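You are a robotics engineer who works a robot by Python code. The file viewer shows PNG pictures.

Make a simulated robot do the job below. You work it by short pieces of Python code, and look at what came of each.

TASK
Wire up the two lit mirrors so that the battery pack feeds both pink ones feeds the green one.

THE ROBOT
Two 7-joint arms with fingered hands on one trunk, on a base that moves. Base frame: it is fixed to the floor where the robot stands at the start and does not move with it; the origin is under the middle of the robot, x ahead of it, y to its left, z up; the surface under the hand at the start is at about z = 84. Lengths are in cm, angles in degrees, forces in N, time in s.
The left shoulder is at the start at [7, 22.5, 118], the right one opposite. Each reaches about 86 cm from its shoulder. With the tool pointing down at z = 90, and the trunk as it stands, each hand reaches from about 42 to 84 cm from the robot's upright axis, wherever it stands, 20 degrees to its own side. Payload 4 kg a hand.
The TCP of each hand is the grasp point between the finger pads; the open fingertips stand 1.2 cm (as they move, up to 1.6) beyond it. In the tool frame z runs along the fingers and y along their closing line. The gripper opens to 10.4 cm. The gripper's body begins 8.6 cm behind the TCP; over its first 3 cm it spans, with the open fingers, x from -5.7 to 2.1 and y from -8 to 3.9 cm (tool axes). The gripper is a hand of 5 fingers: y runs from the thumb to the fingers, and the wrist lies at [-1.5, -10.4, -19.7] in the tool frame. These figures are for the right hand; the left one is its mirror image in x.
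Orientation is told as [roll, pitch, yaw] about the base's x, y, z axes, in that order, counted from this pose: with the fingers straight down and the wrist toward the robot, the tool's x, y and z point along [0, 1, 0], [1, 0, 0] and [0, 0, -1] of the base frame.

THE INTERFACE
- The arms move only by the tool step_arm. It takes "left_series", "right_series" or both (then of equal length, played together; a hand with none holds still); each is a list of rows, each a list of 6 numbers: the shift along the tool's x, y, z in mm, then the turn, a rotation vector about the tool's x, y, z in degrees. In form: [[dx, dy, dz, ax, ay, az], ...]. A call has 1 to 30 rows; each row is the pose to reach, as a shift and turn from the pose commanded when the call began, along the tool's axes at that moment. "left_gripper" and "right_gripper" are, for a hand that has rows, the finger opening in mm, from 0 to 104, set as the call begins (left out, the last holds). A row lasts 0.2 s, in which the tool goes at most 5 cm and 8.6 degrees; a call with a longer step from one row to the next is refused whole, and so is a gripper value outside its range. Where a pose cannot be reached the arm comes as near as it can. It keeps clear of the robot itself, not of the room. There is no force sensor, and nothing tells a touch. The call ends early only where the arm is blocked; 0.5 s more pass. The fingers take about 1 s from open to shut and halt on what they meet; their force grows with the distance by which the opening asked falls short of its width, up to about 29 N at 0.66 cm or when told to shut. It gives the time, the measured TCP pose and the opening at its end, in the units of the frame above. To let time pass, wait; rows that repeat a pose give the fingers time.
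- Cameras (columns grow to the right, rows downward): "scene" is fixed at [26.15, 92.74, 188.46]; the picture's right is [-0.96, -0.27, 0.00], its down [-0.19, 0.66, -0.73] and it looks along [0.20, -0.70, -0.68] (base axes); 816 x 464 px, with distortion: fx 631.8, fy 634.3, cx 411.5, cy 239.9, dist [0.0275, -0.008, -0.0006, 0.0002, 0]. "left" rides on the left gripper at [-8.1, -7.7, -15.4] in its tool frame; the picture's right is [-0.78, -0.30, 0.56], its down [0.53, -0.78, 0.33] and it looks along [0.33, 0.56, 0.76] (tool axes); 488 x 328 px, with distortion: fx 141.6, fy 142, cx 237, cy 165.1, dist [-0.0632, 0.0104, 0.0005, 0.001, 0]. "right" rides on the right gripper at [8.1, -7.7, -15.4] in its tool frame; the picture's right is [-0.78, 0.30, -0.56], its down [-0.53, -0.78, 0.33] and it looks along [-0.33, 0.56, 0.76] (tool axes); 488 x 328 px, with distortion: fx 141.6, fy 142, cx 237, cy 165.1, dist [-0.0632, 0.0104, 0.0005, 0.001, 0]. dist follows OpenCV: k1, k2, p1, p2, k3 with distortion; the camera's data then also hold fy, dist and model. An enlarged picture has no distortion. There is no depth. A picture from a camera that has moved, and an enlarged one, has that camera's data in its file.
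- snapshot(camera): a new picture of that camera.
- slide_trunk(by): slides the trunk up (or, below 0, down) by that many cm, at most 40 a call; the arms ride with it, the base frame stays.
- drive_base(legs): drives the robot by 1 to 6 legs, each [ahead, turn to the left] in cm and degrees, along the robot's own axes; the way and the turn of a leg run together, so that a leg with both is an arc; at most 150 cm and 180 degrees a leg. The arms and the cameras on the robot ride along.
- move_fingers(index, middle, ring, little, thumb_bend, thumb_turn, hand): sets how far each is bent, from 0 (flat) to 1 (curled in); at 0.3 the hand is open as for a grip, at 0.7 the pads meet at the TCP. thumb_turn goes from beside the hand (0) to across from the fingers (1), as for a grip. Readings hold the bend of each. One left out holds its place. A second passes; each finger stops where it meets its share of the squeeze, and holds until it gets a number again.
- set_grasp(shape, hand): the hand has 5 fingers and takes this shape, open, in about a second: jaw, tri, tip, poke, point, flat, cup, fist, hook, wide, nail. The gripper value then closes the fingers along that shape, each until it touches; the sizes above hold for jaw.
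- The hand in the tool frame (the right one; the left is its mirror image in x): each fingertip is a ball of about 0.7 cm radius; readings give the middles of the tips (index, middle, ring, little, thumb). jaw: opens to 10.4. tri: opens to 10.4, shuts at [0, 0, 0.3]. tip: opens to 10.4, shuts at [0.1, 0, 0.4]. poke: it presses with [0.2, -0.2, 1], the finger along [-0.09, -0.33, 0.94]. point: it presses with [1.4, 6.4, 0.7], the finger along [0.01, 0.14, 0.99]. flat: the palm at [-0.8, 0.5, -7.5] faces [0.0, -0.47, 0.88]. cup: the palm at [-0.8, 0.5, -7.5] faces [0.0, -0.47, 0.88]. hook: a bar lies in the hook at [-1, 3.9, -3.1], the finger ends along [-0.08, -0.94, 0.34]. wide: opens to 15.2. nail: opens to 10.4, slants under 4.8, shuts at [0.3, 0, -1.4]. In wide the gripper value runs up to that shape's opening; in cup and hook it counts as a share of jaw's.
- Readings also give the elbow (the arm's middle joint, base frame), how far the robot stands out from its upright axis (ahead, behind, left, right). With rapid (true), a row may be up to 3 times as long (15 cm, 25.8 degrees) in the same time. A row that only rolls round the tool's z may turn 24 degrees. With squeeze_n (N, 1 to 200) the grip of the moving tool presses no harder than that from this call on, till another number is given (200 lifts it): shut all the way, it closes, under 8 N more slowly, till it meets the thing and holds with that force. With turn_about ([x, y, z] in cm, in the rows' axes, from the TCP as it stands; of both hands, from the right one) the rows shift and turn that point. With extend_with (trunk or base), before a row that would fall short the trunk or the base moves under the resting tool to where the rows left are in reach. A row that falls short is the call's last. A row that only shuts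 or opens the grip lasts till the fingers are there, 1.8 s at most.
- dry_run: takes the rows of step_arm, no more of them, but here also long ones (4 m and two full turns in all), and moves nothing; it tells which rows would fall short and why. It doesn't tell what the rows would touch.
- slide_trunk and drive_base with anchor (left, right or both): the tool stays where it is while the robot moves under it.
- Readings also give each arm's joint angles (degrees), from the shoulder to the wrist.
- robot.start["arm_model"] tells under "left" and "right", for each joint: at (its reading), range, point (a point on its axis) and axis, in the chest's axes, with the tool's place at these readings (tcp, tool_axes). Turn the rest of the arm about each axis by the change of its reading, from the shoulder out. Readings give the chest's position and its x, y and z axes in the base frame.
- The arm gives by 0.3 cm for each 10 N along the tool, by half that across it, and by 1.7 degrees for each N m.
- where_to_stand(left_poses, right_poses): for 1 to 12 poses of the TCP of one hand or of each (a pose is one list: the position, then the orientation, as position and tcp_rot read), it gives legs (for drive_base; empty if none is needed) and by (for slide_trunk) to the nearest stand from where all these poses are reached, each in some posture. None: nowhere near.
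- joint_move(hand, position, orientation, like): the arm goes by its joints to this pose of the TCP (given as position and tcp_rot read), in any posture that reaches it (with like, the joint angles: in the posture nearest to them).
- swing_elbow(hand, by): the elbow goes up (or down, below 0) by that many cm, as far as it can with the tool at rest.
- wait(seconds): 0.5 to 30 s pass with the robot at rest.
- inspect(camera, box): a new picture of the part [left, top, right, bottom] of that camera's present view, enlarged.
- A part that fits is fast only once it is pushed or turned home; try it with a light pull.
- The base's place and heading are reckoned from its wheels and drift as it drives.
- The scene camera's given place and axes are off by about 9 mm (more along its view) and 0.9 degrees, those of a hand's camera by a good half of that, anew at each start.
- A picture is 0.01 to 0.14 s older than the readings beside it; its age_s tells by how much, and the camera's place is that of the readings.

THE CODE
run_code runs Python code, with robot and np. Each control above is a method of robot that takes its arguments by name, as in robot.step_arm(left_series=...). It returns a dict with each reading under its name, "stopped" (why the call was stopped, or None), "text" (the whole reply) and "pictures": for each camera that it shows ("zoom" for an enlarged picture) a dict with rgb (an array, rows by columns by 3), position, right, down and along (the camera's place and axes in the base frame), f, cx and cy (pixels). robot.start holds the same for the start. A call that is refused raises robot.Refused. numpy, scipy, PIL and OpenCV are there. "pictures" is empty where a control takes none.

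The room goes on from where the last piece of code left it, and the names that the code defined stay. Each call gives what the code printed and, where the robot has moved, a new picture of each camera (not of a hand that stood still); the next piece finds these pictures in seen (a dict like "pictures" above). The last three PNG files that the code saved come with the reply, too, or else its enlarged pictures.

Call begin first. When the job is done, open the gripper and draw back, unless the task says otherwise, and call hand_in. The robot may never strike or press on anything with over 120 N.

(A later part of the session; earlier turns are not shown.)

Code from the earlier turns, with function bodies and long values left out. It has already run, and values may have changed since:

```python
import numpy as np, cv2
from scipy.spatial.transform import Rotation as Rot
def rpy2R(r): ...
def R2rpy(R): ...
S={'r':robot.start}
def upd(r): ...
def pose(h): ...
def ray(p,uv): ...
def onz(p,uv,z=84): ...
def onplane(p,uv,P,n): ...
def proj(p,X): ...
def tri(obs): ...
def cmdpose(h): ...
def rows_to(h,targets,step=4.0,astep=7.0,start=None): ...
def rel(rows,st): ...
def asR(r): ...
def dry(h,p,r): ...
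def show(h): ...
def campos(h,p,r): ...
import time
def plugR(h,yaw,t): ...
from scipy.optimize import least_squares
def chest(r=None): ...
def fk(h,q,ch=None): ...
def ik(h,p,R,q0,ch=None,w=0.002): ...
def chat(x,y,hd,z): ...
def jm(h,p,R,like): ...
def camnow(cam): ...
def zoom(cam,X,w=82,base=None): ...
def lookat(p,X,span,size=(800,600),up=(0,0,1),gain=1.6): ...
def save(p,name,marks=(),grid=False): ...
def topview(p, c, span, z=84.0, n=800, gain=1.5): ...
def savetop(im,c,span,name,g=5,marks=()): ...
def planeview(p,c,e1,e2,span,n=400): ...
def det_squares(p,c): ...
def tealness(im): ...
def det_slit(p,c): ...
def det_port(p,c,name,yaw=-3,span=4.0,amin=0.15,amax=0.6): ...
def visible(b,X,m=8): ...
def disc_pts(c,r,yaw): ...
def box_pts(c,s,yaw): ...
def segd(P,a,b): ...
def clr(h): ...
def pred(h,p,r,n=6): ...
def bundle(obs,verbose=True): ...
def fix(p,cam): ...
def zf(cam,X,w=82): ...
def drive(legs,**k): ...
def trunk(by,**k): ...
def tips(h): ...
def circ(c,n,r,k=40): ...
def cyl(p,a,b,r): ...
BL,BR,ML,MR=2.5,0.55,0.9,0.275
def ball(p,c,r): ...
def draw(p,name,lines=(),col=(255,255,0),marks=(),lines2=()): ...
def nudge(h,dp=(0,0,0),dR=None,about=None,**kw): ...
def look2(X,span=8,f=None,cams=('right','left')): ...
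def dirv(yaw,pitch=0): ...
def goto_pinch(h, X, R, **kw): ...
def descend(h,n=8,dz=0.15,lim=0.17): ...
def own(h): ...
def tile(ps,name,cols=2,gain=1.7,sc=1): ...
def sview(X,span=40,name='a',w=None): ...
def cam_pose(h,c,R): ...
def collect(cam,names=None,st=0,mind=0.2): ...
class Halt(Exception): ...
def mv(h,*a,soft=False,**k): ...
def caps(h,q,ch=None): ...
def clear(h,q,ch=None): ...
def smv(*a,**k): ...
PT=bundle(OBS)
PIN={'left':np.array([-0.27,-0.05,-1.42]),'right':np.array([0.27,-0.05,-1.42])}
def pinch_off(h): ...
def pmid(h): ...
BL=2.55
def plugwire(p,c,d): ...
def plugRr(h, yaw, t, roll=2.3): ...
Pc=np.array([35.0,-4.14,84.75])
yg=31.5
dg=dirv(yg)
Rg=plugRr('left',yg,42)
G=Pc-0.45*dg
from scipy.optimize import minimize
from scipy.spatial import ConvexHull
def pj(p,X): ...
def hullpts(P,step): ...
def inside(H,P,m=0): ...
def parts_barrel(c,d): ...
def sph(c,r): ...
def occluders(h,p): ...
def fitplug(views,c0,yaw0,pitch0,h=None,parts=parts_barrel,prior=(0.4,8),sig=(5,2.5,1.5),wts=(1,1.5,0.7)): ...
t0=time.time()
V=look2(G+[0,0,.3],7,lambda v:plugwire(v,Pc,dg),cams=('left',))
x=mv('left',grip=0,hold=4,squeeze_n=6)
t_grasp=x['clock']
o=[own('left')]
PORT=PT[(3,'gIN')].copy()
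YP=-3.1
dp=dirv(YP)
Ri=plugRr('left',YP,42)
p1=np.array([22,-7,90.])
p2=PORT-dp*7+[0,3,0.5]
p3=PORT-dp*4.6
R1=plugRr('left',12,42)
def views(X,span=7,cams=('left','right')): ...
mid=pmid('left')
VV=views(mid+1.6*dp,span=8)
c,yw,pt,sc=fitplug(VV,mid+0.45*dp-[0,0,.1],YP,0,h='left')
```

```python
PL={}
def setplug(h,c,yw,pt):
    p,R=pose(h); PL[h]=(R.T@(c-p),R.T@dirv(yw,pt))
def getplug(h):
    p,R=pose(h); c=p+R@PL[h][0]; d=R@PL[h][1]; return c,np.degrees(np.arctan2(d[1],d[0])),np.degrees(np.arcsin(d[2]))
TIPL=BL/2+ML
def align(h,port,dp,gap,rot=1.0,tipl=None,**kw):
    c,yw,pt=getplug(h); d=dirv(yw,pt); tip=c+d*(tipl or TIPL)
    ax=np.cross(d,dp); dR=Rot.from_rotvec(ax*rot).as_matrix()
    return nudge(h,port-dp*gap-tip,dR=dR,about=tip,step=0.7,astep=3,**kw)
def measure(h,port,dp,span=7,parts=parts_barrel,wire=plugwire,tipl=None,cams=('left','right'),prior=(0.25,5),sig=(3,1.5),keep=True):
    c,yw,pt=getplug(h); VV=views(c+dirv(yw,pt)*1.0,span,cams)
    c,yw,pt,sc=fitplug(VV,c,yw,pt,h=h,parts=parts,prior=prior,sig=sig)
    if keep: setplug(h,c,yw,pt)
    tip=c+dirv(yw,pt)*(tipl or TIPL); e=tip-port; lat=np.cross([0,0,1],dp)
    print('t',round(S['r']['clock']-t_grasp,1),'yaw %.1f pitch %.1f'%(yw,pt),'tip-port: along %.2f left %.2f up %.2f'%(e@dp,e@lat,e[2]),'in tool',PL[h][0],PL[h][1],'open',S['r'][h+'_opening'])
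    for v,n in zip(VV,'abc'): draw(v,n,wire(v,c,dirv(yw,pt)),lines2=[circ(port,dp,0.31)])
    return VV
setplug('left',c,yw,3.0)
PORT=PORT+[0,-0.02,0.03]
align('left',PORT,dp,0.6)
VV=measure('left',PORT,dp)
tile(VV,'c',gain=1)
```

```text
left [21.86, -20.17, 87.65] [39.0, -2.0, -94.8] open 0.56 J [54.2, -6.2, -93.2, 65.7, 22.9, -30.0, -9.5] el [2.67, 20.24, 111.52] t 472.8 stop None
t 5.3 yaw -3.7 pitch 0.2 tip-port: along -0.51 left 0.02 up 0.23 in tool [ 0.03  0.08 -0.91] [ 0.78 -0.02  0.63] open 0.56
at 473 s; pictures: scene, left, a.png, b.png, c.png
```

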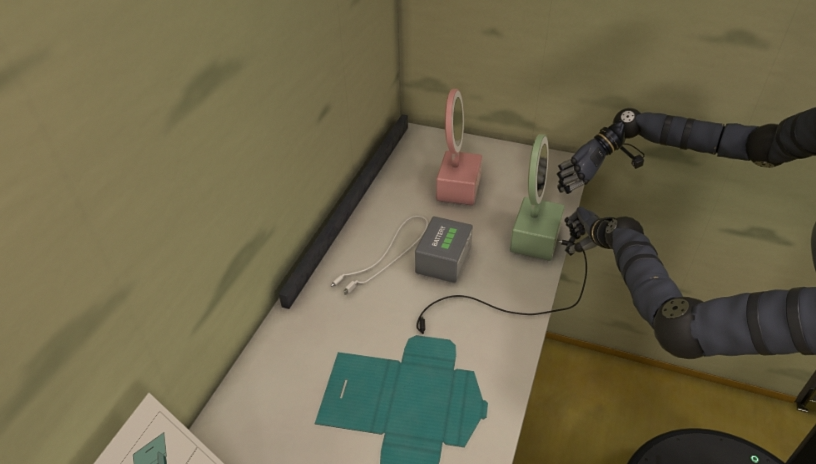

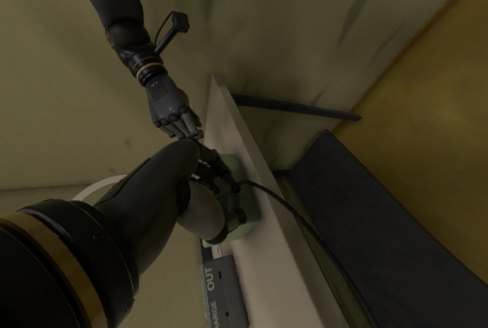

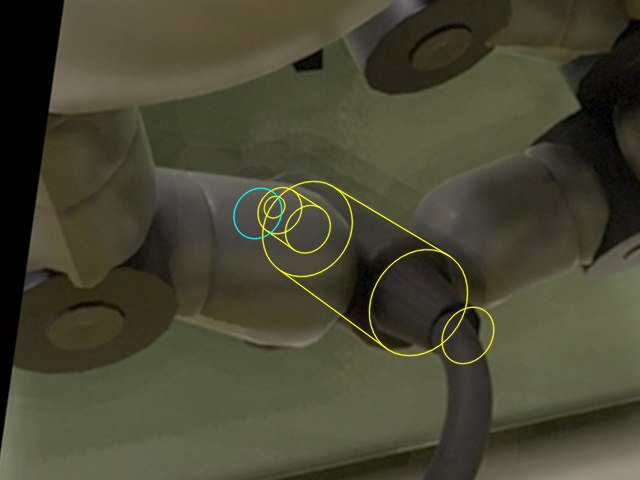

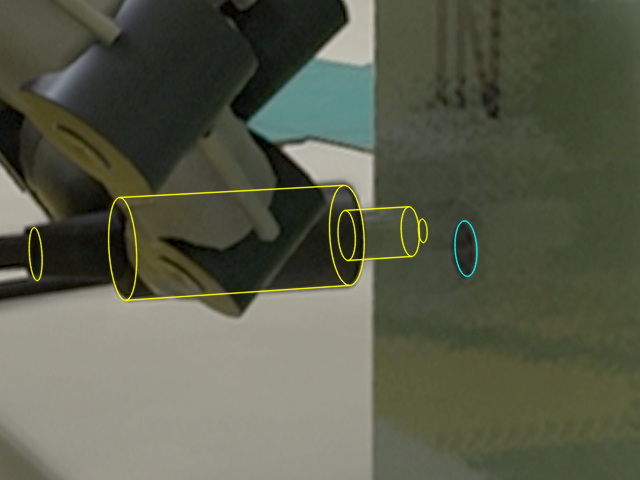

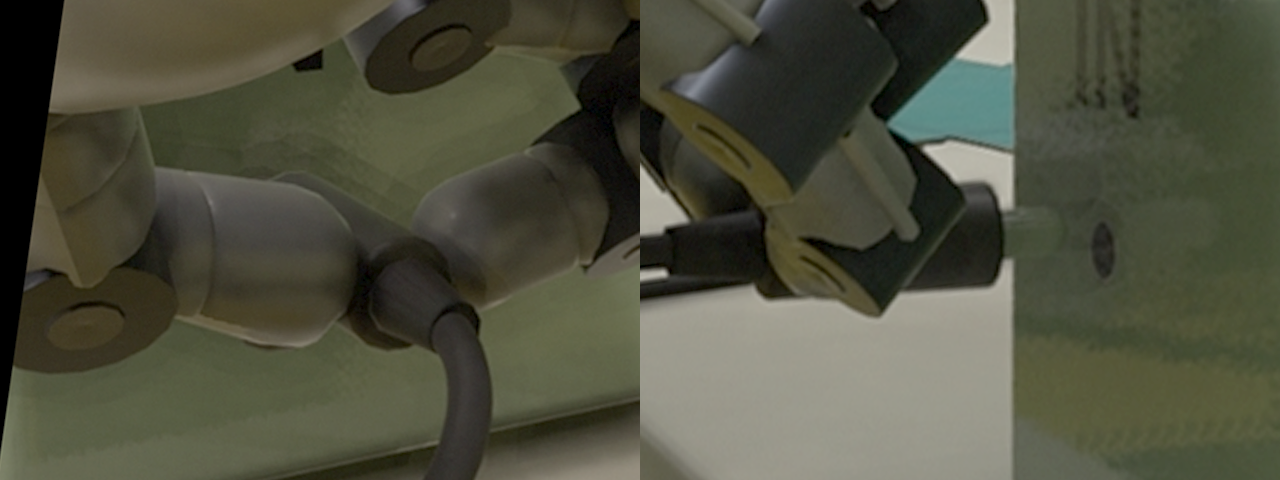

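```python
def fitpts(obs,c0,yw0,pt0,prior=(1,15)):
    # obs: (view, distance along the axis from the body's centre, pixel)
    def f(x):
        d=dirv(x[3],x[4]); return np.r_[np.concatenate([(pj(v,x[:3]+s*d)-uv)/3 for v,s,uv in obs]),(x[:3]-c0)/prior[0],(x[3]-yw0)/prior[1],(x[4]-pt0)/prior[1]]
    r=least_squares(f,np.r_[c0,yw0,pt0]); print('res px',np.round(r.fun[:-5]*3,1)); return r.x[:3],r.x[3],r.x[4]
c,yw,pt=fitpts([(VV[0],-2.22,(455,329)),(VV[0],-BL/2,(397,293)),(VV[0],BL/2,(286,219)),(VV[1],-2.22,(33,253)),(VV[1],BL/2,(350,235)),(VV[1],-BL/2,(123,248)),(VV[1],TIPL,(423,231))],*getplug('left'))
print(c,yw,pt,c+dirv(yw,pt)*TIPL-PORT); setplug('left',c,yw,pt)
align('left',PORT,dp,0.3,rot=0.7)
def overlay(h,port,dp,span=7,wire=plugwire,cams=('left','right'),tipl=None,portw=None):
    c,yw,pt=getplug(h); VV=views(c+dirv(yw,pt)*1.0,span,cams); tip=c+dirv(yw,pt)*(tipl or TIPL); e=tip-port; lat=np.cross([0,0,1],dp)
    print('t',round(S['r']['clock']-t_grasp,1),'yaw %.1f pitch %.1f'%(yw,pt),'model tip-port: along %.2f left %.2f up %.2f'%(e@dp,e@lat,e[2]),'cmd-meas',cmdpose(h)[0]-pose(h)[0],'open',S['r'][h+'_opening'])
    for v,n in zip(VV,'ab'): draw(v,n,wire(v,c,dirv(yw,pt)),lines2=portw or [circ(port,dp,0.31)])
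    tile(VV,'c',gain=1); return VV
VV=overlay('left',PORT,dp)
```

```text
res px [-3.7  1.8  4.9  6.5  3.3  9.   7.1 -4.7 -2.9 -4.   2.6 -4.5 -0.7 -4.2]
[ 21.4  -20.02  88.39] -2.713193422874501 -0.11082937943448426 [-0.42  0.24  0.23]
left [22.01, -20.45, 87.49] [39.0, -2.0, -94.8] open 0.56 J [54.1, -6.8, -93.3, 64.5, 23.2, -29.4, -9.6] el [2.73, 20.16, 111.79] t 473.3 stop None
t 5.8 yaw -2.7 pitch -0.1 model tip-port: along -0.27 left -0.05 up 0.07 cmd-meas [-0.02  0.07  0.07] open 0.56
at 473 s; pictures: scene, a.png, b.png, c.png
```

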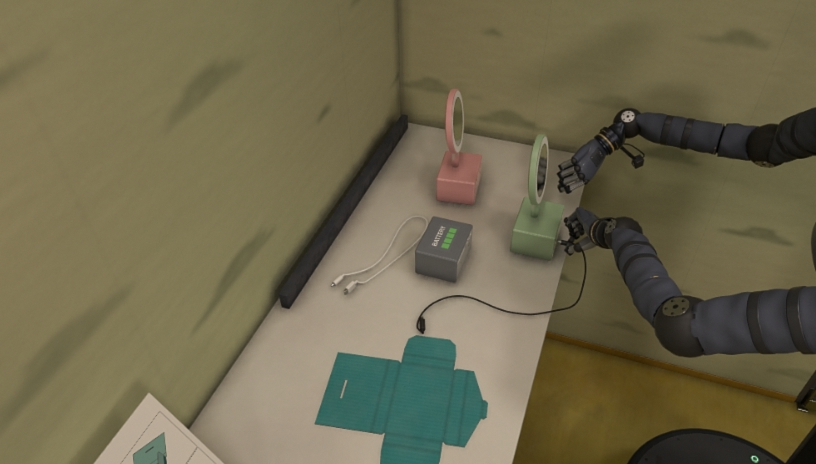

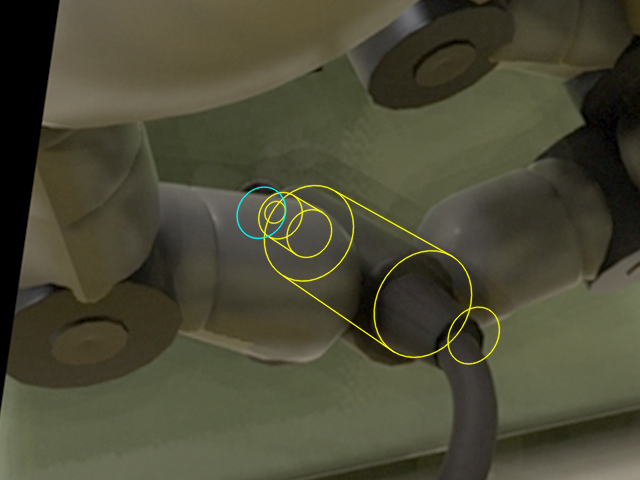

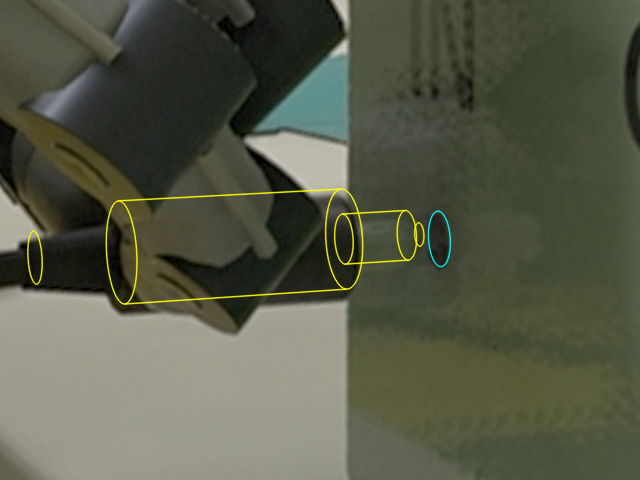

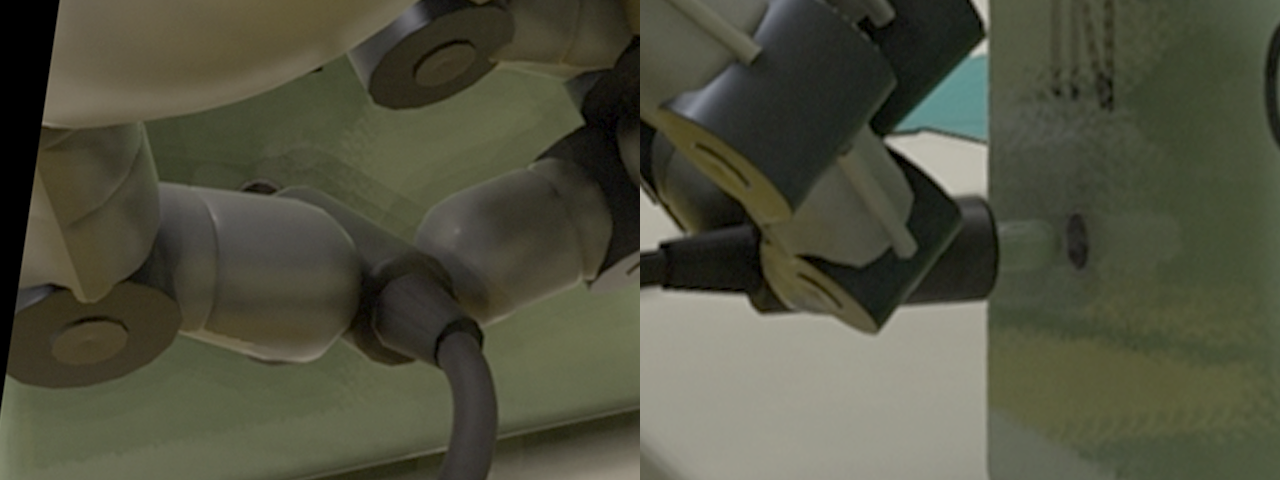

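```python
def sync(): return upd(robot.wait(seconds=0.5))
print(pose('left')[0]); sync(); print(pose('left')[0])
c,yw,pt=getplug('left')
zl=zf('left',c); zr=zf('right',c)
va=lookat(zl,c,4.5,size=(900,700),gain=2.2); vb=lookat(zr,c+dp*1.5,5,size=(900,700),gain=2.0)
def drawg(v,n,lines=(),lines2=()):
    v=dict(v); im=v['rgb'].copy()
    for u in range(0,im.shape[1],100):
        cv2.putText(im,str(u),(u+2,12),0,0.4,(255,255,255),1)
        for w in range(0,im.shape[0],100): cv2.circle(im,(u,w),1,(255,255,255),-1)
    for w in range(100,im.shape[0],100): cv2.putText(im,str(w),(2,w-3),0,0.4,(255,255,255),1)
    v['rgb']=im; draw(v,n,lines,lines2=lines2)
drawg(va,'a'); drawg(vb,'b'); drawg(va,'c',plugwire(va,c,dirv(yw,pt)),[circ(PORT,dp,0.31)])
```

```text
[ 22.01 -20.45  87.49]
[ 22.   -20.46  87.51]
at 474 s; pictures: scene, a.png, b.png, c.png
```

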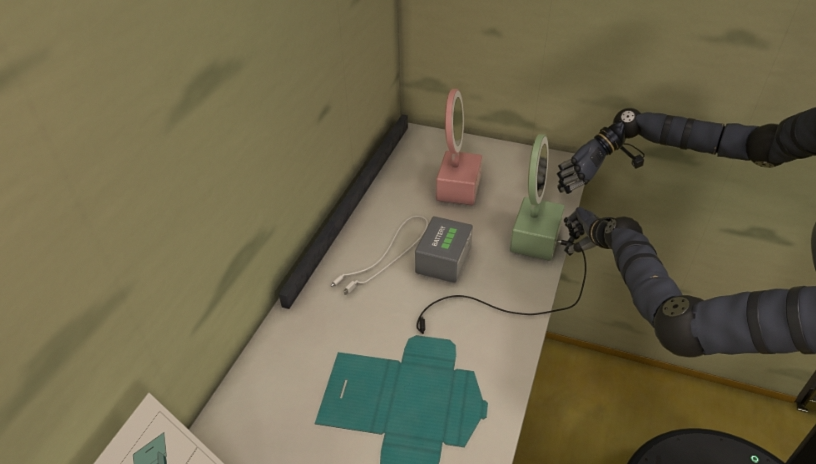

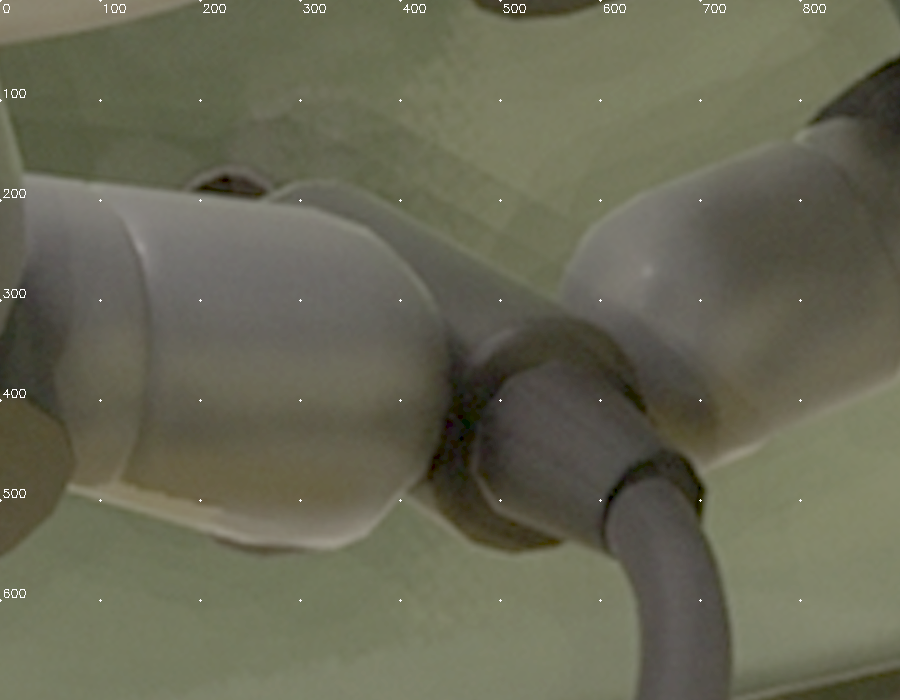

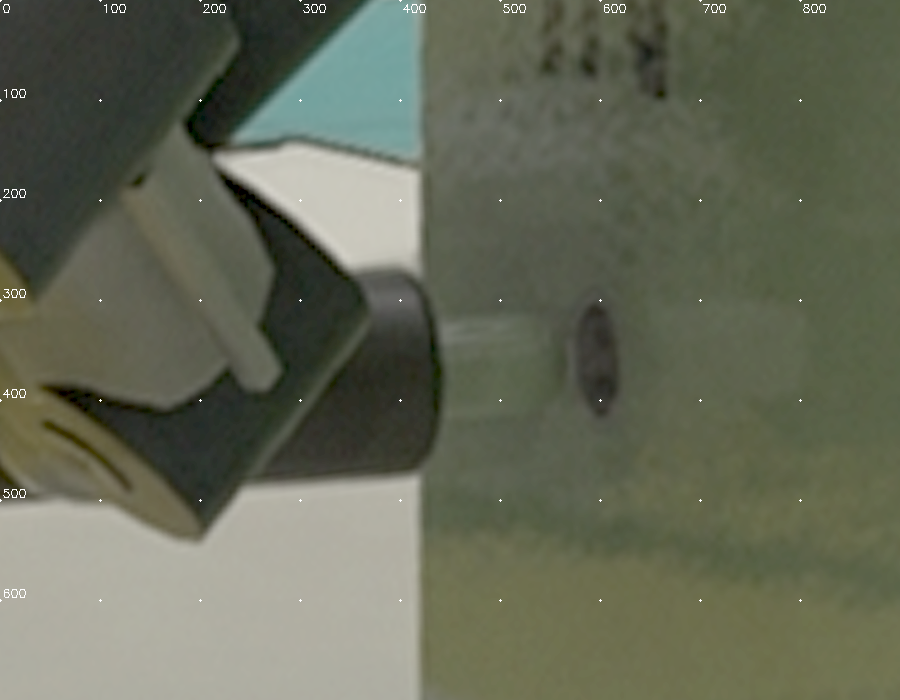

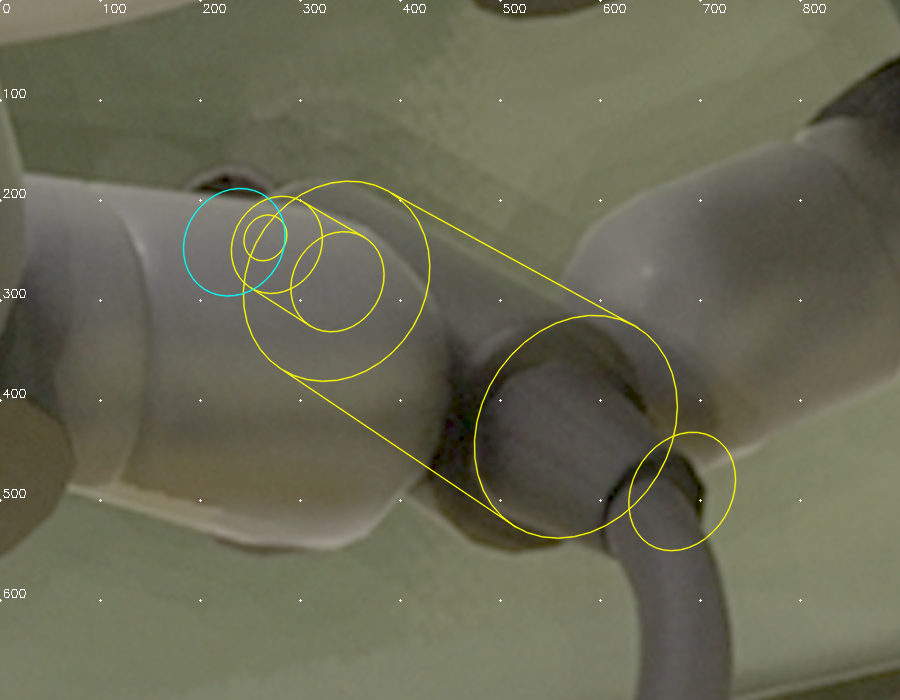

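```python
def pair(h,name,oc=None,X=None,sp=(4.5,5),size=(640,500)):
    c,yw,pt=getplug(h); oc=oc or ('right' if h=='left' else 'left')
    va=lookat(zf(h,c),c,sp[0]+1,size=size,gain=2.2); vb=lookat(zf(oc,PORT),PORT-dp*1.0,sp[1]+1,size=size,gain=2.0)
    tile([va,vb],name,gain=1); print('t',round(S['r']['clock']-t_grasp,1),'pos',pose(h)[0],'cmd-meas',cmdpose(h)[0]-pose(h)[0],'open',S['r'][h+'_opening']); return va,vb
nudge('left',dp*0.6,step=0.2,grip=0,squeeze_n=18,quiet=True)
pair('left','a');
```

```text
t 7.4 pos [ 22.55 -20.37  87.48] cmd-meas [ 0.04 -0.04  0.08] open 0.57
at 475 s; pictures: scene, left, a.png
```

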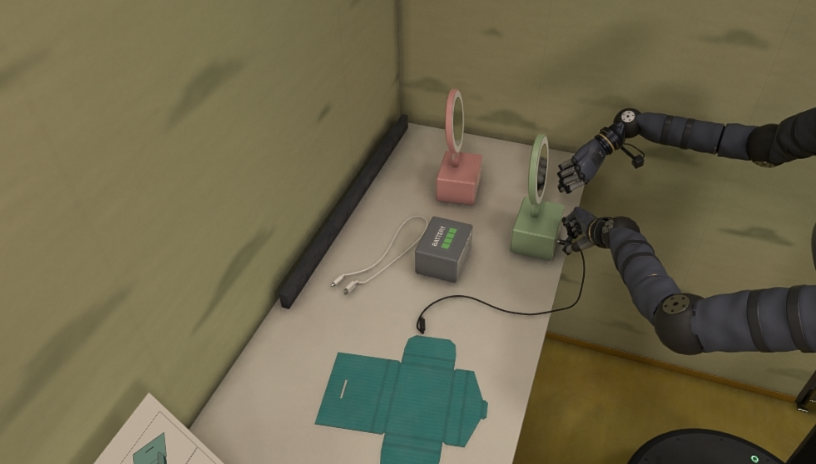

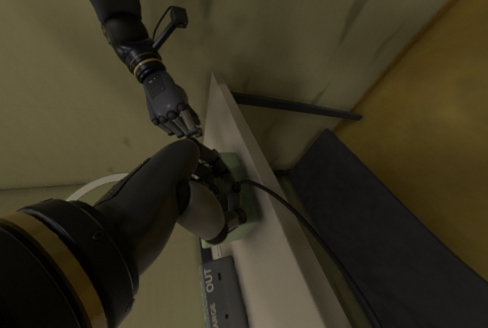

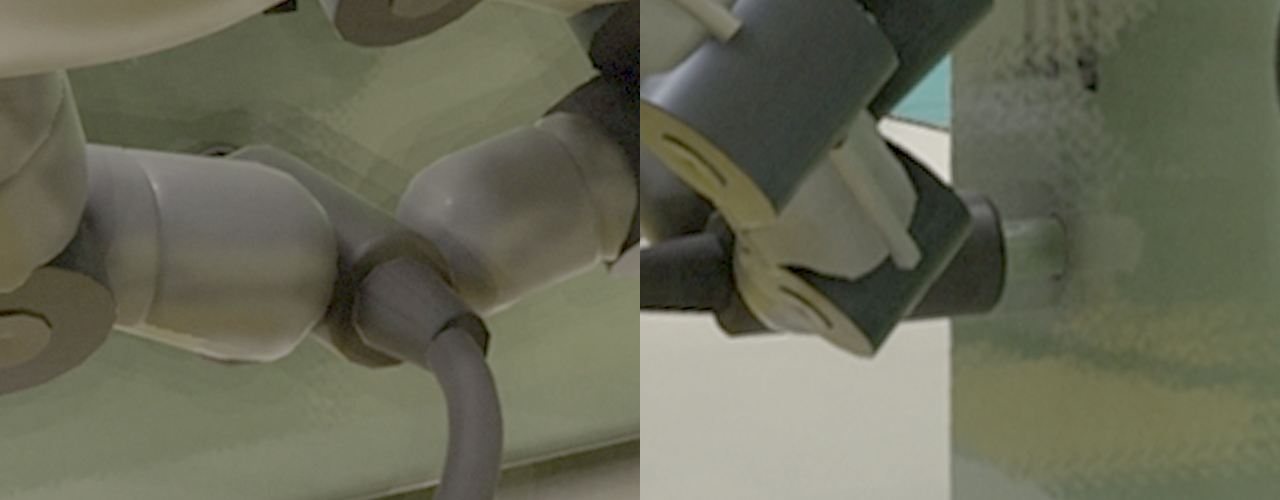

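```python
nudge('left',dp*0.45,step=0.15,quiet=True); pair('left','a')
nudge('left',dp*0.4,step=0.15,quiet=True); pair('left','b');
```

```text
t 8.2 pos [ 22.67 -20.56  87.49] cmd-meas [0.37 0.12 0.07] open 0.56
t 9.1 pos [ 22.88 -20.62  87.4 ] cmd-meas [0.56 0.16 0.16] open 0.62
at 477 s; pictures: scene, left, a.png, b.png
```

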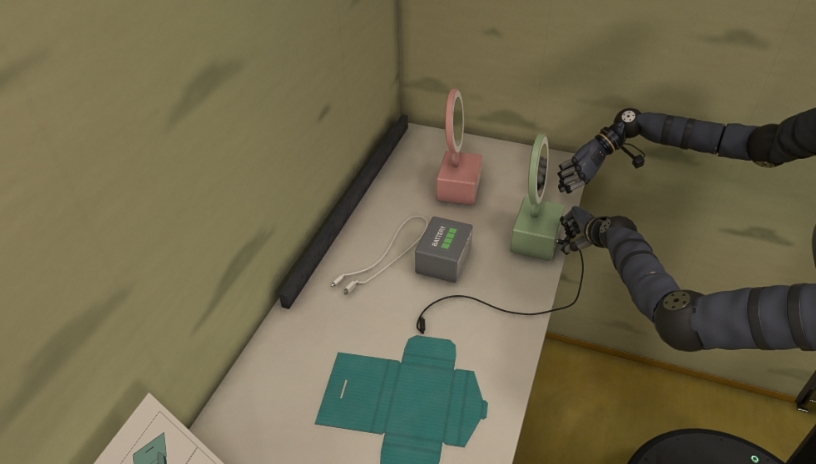

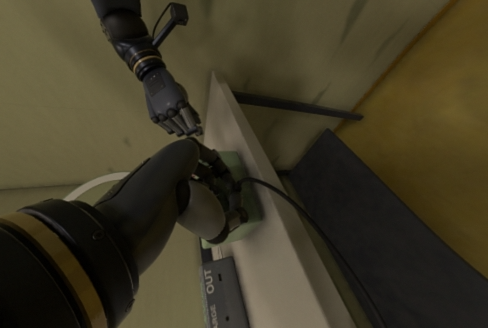

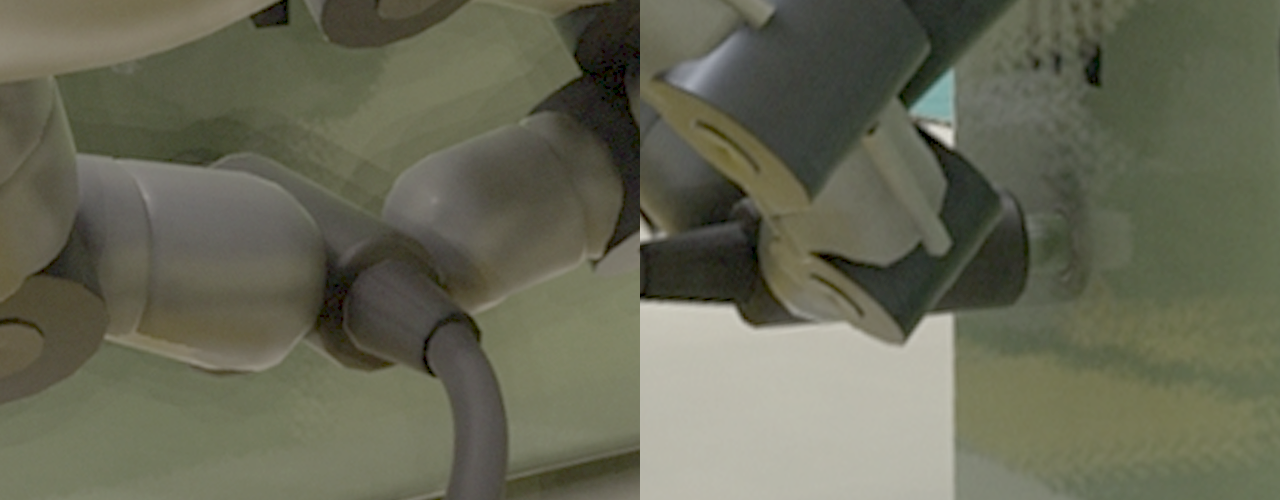

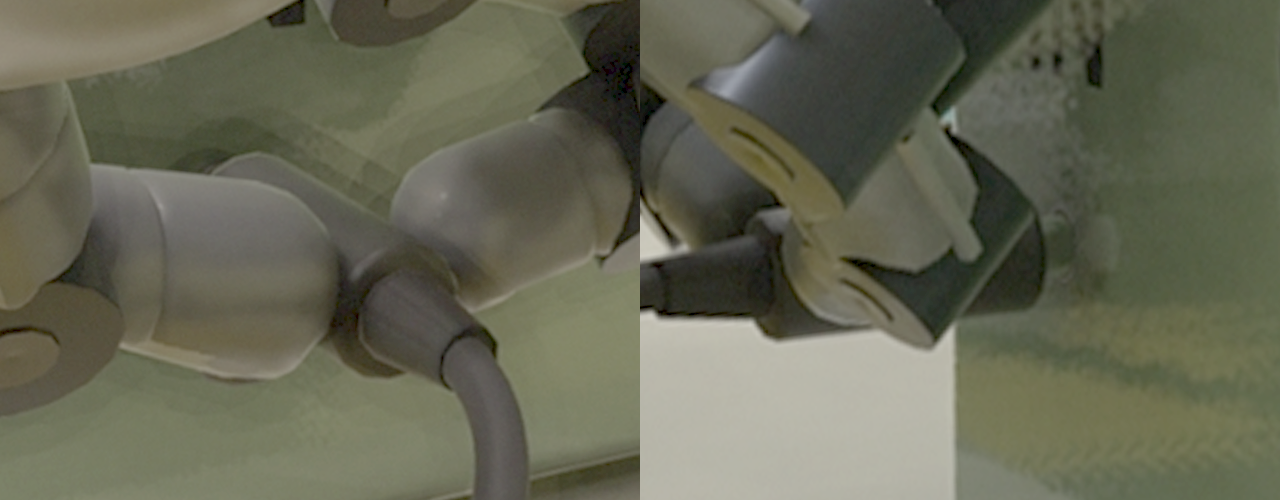

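```python
nudge('left',dp*0.35+[0,0.03,0.12],step=0.13,quiet=True); pair('left','a')
nudge('left',dp*0.3,step=0.13,quiet=True); pair('left','b');
```

```text
t 10.2 pos [ 23.44 -20.41  87.61] cmd-meas [ 0.35 -0.04  0.07] open 0.55
t 11.3 pos [ 23.58 -20.62  87.61] cmd-meas [0.51 0.16 0.07] open 0.47
at 479 s; pictures: scene, left, a.png, b.png
```

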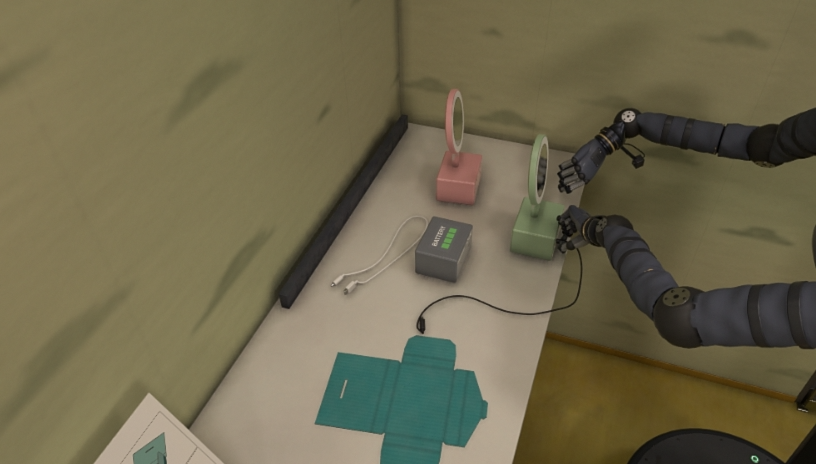

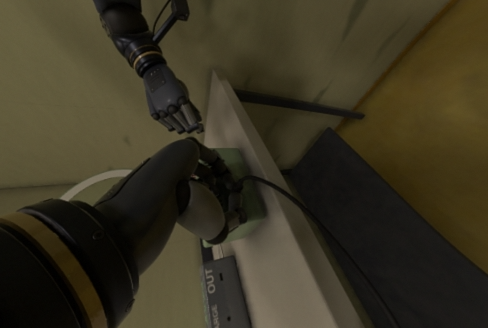

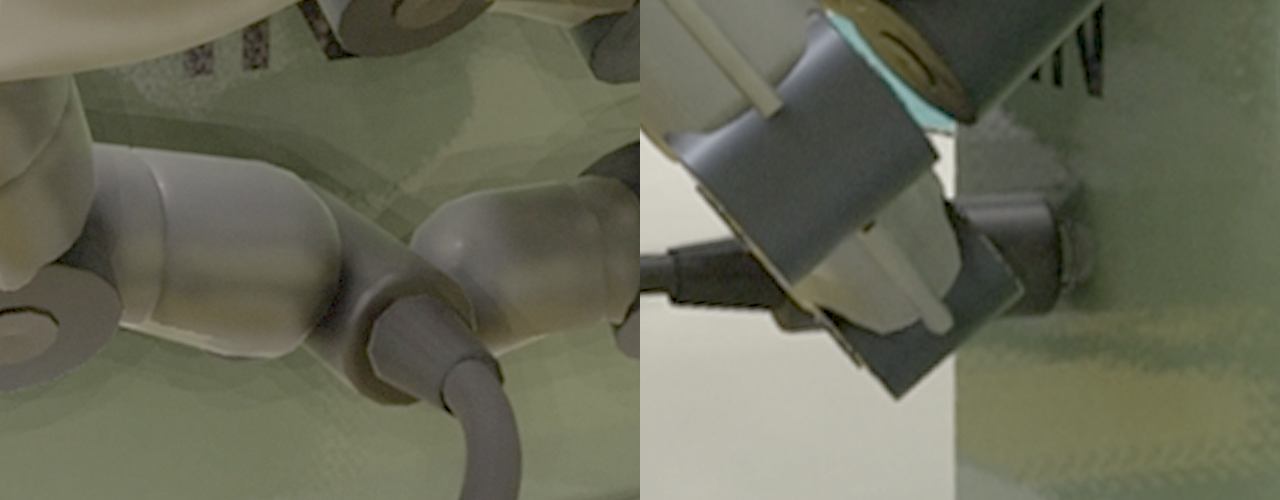

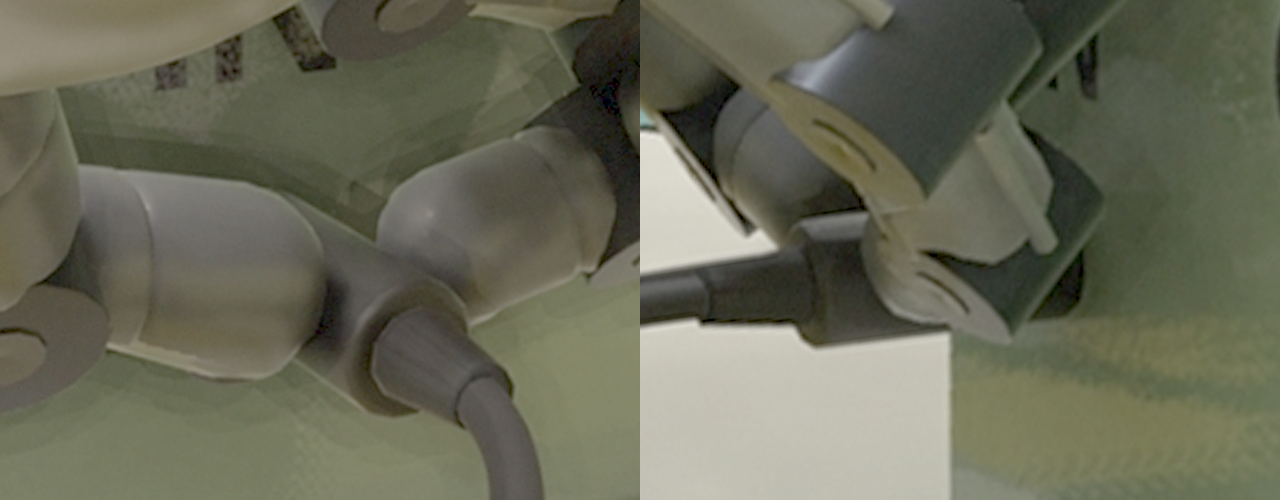

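```python
nudge('left',dp*0.2+[0,0,-0.05],step=0.1,quiet=True); pair('left','a')
nudge('left',-dp*0.65,step=0.2,quiet=True); pair('left','b')
nudge('left',-dp*0.25,step=0.1,quiet=True); pair('left','c');
```

```text
t 12.0 pos [ 23.62 -20.4   87.48] cmd-meas [ 0.67 -0.08  0.15] open 0.51
t 13.3 pos [ 23.56 -20.51  87.53] cmd-meas [0.08 0.07 0.1 ] open 0.49
t 14.4 pos [ 23.47 -20.43  87.57] cmd-meas [-0.08  0.    0.06] open 0.49
at 482 s; pictures: scene, a.png, b.png, c.png
```

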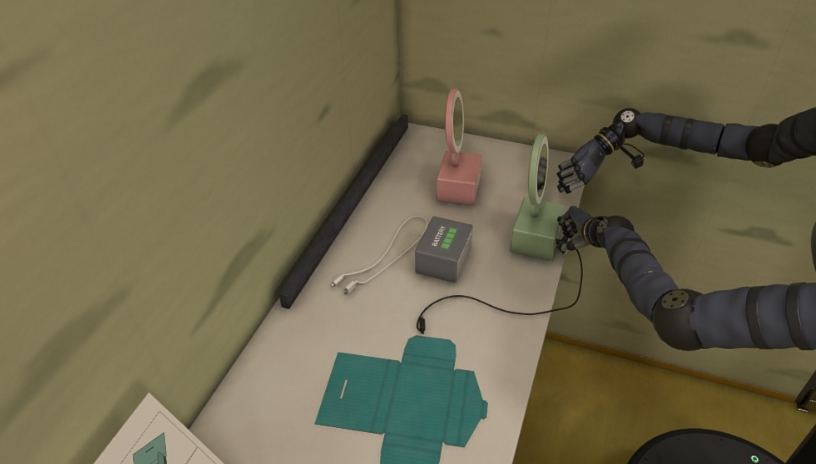

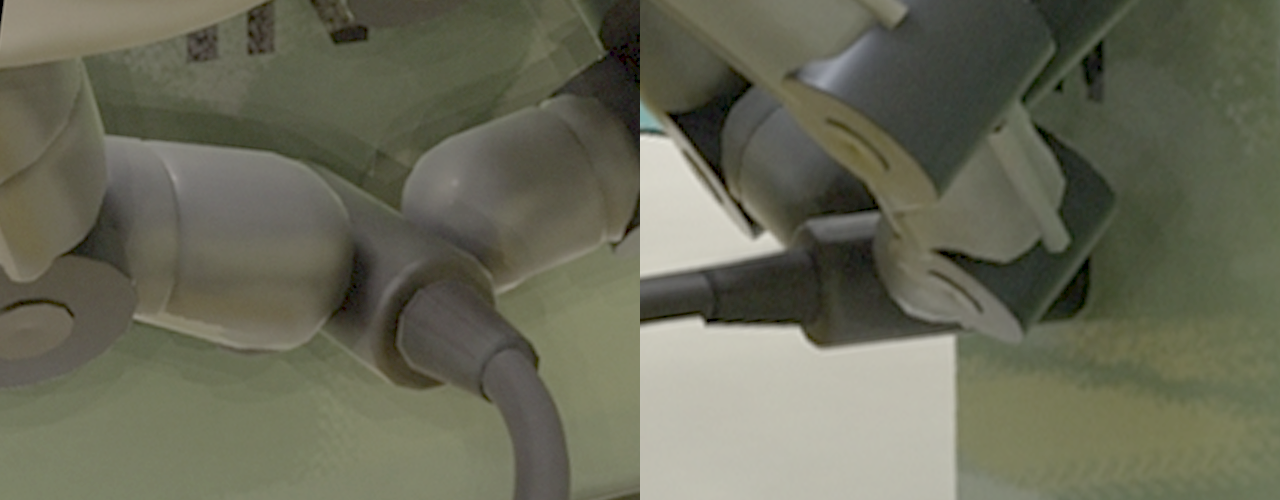

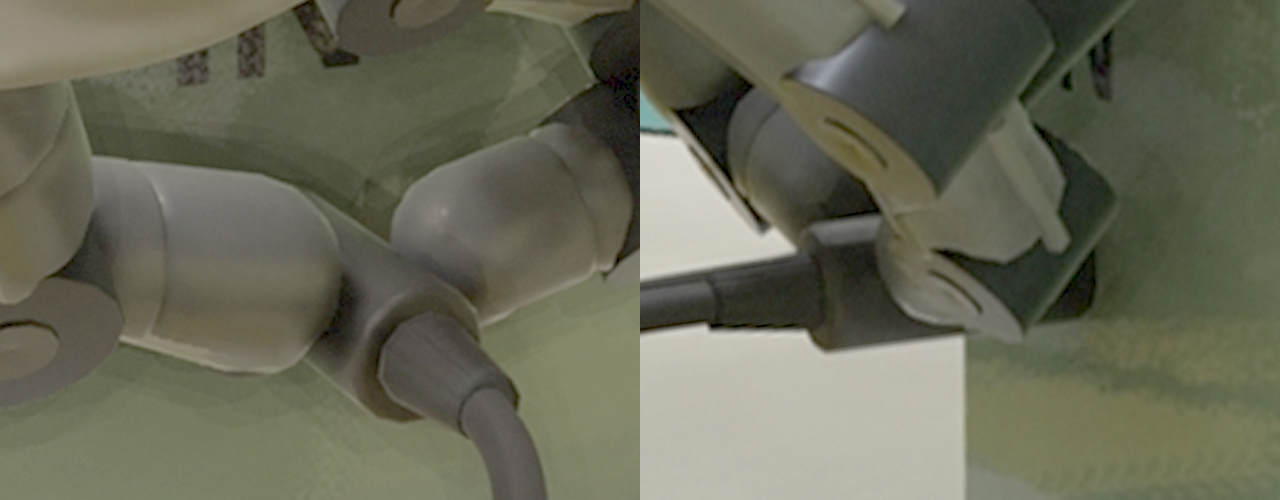

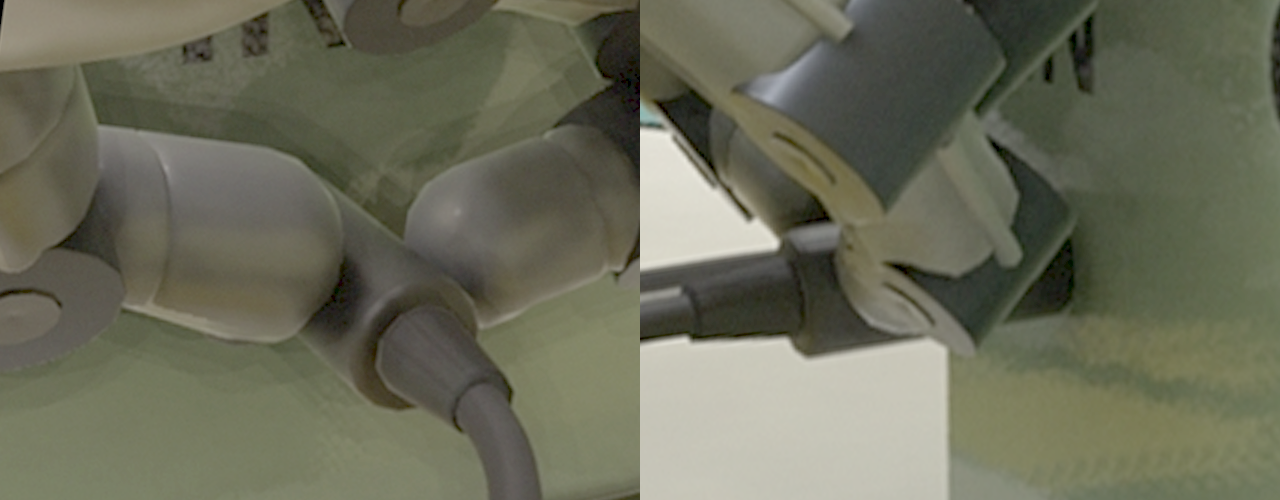

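```python
nudge('left',dp*0.15,quiet=True)
mv('left',grip=24,hold=4,squeeze_n=200,quiet=True); pair('left','a')
nudge('left',[-1.5,0,3],step=1,quiet=True); nudge('left',[-3,3,3],step=1.5)
X=PORT-dp*1.5; VV=views(X,7); tile(VV,'b',gain=1)
```

```text
t 17.1 pos [ 23.55 -20.34  87.3 ] cmd-meas [-0.01 -0.1   0.33] open 2.45
left [19.17, -17.48, 93.33] [39.0, -2.1, -94.8] open 2.45 J [56.8, 1.6, -90.5, 84.8, 22.5, -41.4, -6.9] el [4.23, 24.87, 112.51] t 487.2 stop None
at 487 s; pictures: scene, left, a.png, b.png
```

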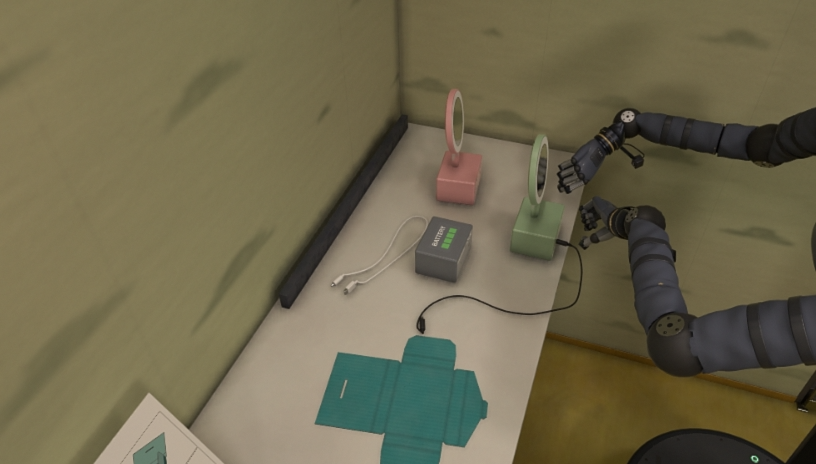

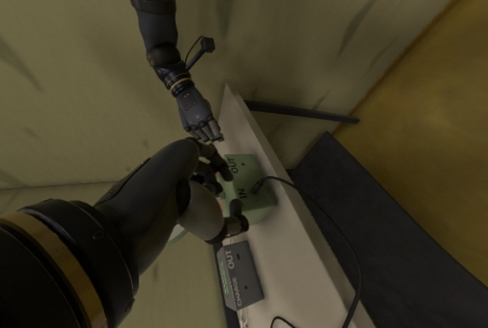

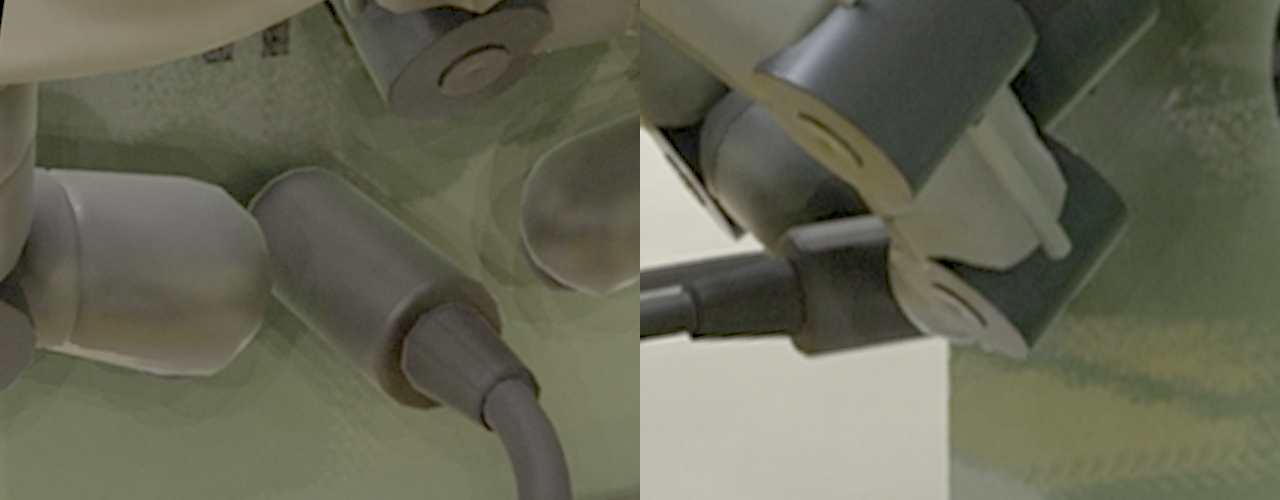

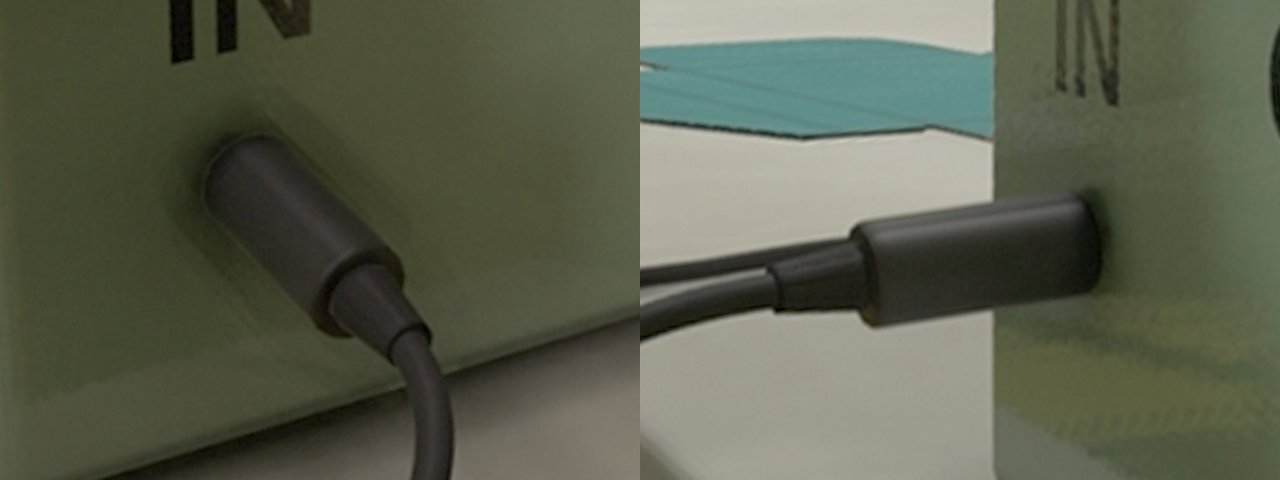

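```python
c,yw,pt,sc=fitplug(VV,PORT-dp*1.3-[0,0,.1],YP,4); sh=c+dirv(yw,pt)*BL/2; print(c,yw,pt,'shoulder-port',sh-PORT)
for v,n in zip(VV,'ab'): draw(v,n,plugwire(v,c,dirv(yw,pt)),lines2=[circ(PORT,dp,0.31)])
collect('left',names=['gOUT'],st=4); collect('right',names=['gOUT'],st=4); print(PT[(3,'gOUT')])
smv('left',[20,0,104],plugR('left',20,25),minc=3)
sview([38,0,86],name='c',span=50)
```

```text
[ 22.9  -20.36  87.95] -3.044744895938174 5.0113909950352085 shoulder-port [ 0.18 -0.07 -0.09]
left [('gOUT', [24.03, -26.97, 88.09])]
right [('gOUT', [24.08, -26.0, 87.9])]
[ 23.64 -26.75  88.12]
left [20.11, -0.0, 103.71] [25.1, 0.0, -69.9] open 2.45 J [63.9, 23.8, -76.8, 111.8, 38.5, -67.9, 7.2] el [4.0, 37.5, 117.17] t 489.9 stop None
   clear [(12.7, 'pip', 'gring'), (12.8, 'knuck', 'gring'), (13.9, 'tips', 'gring')]
at 490 s; pictures: scene, left, a.png, b.png, c.png
```

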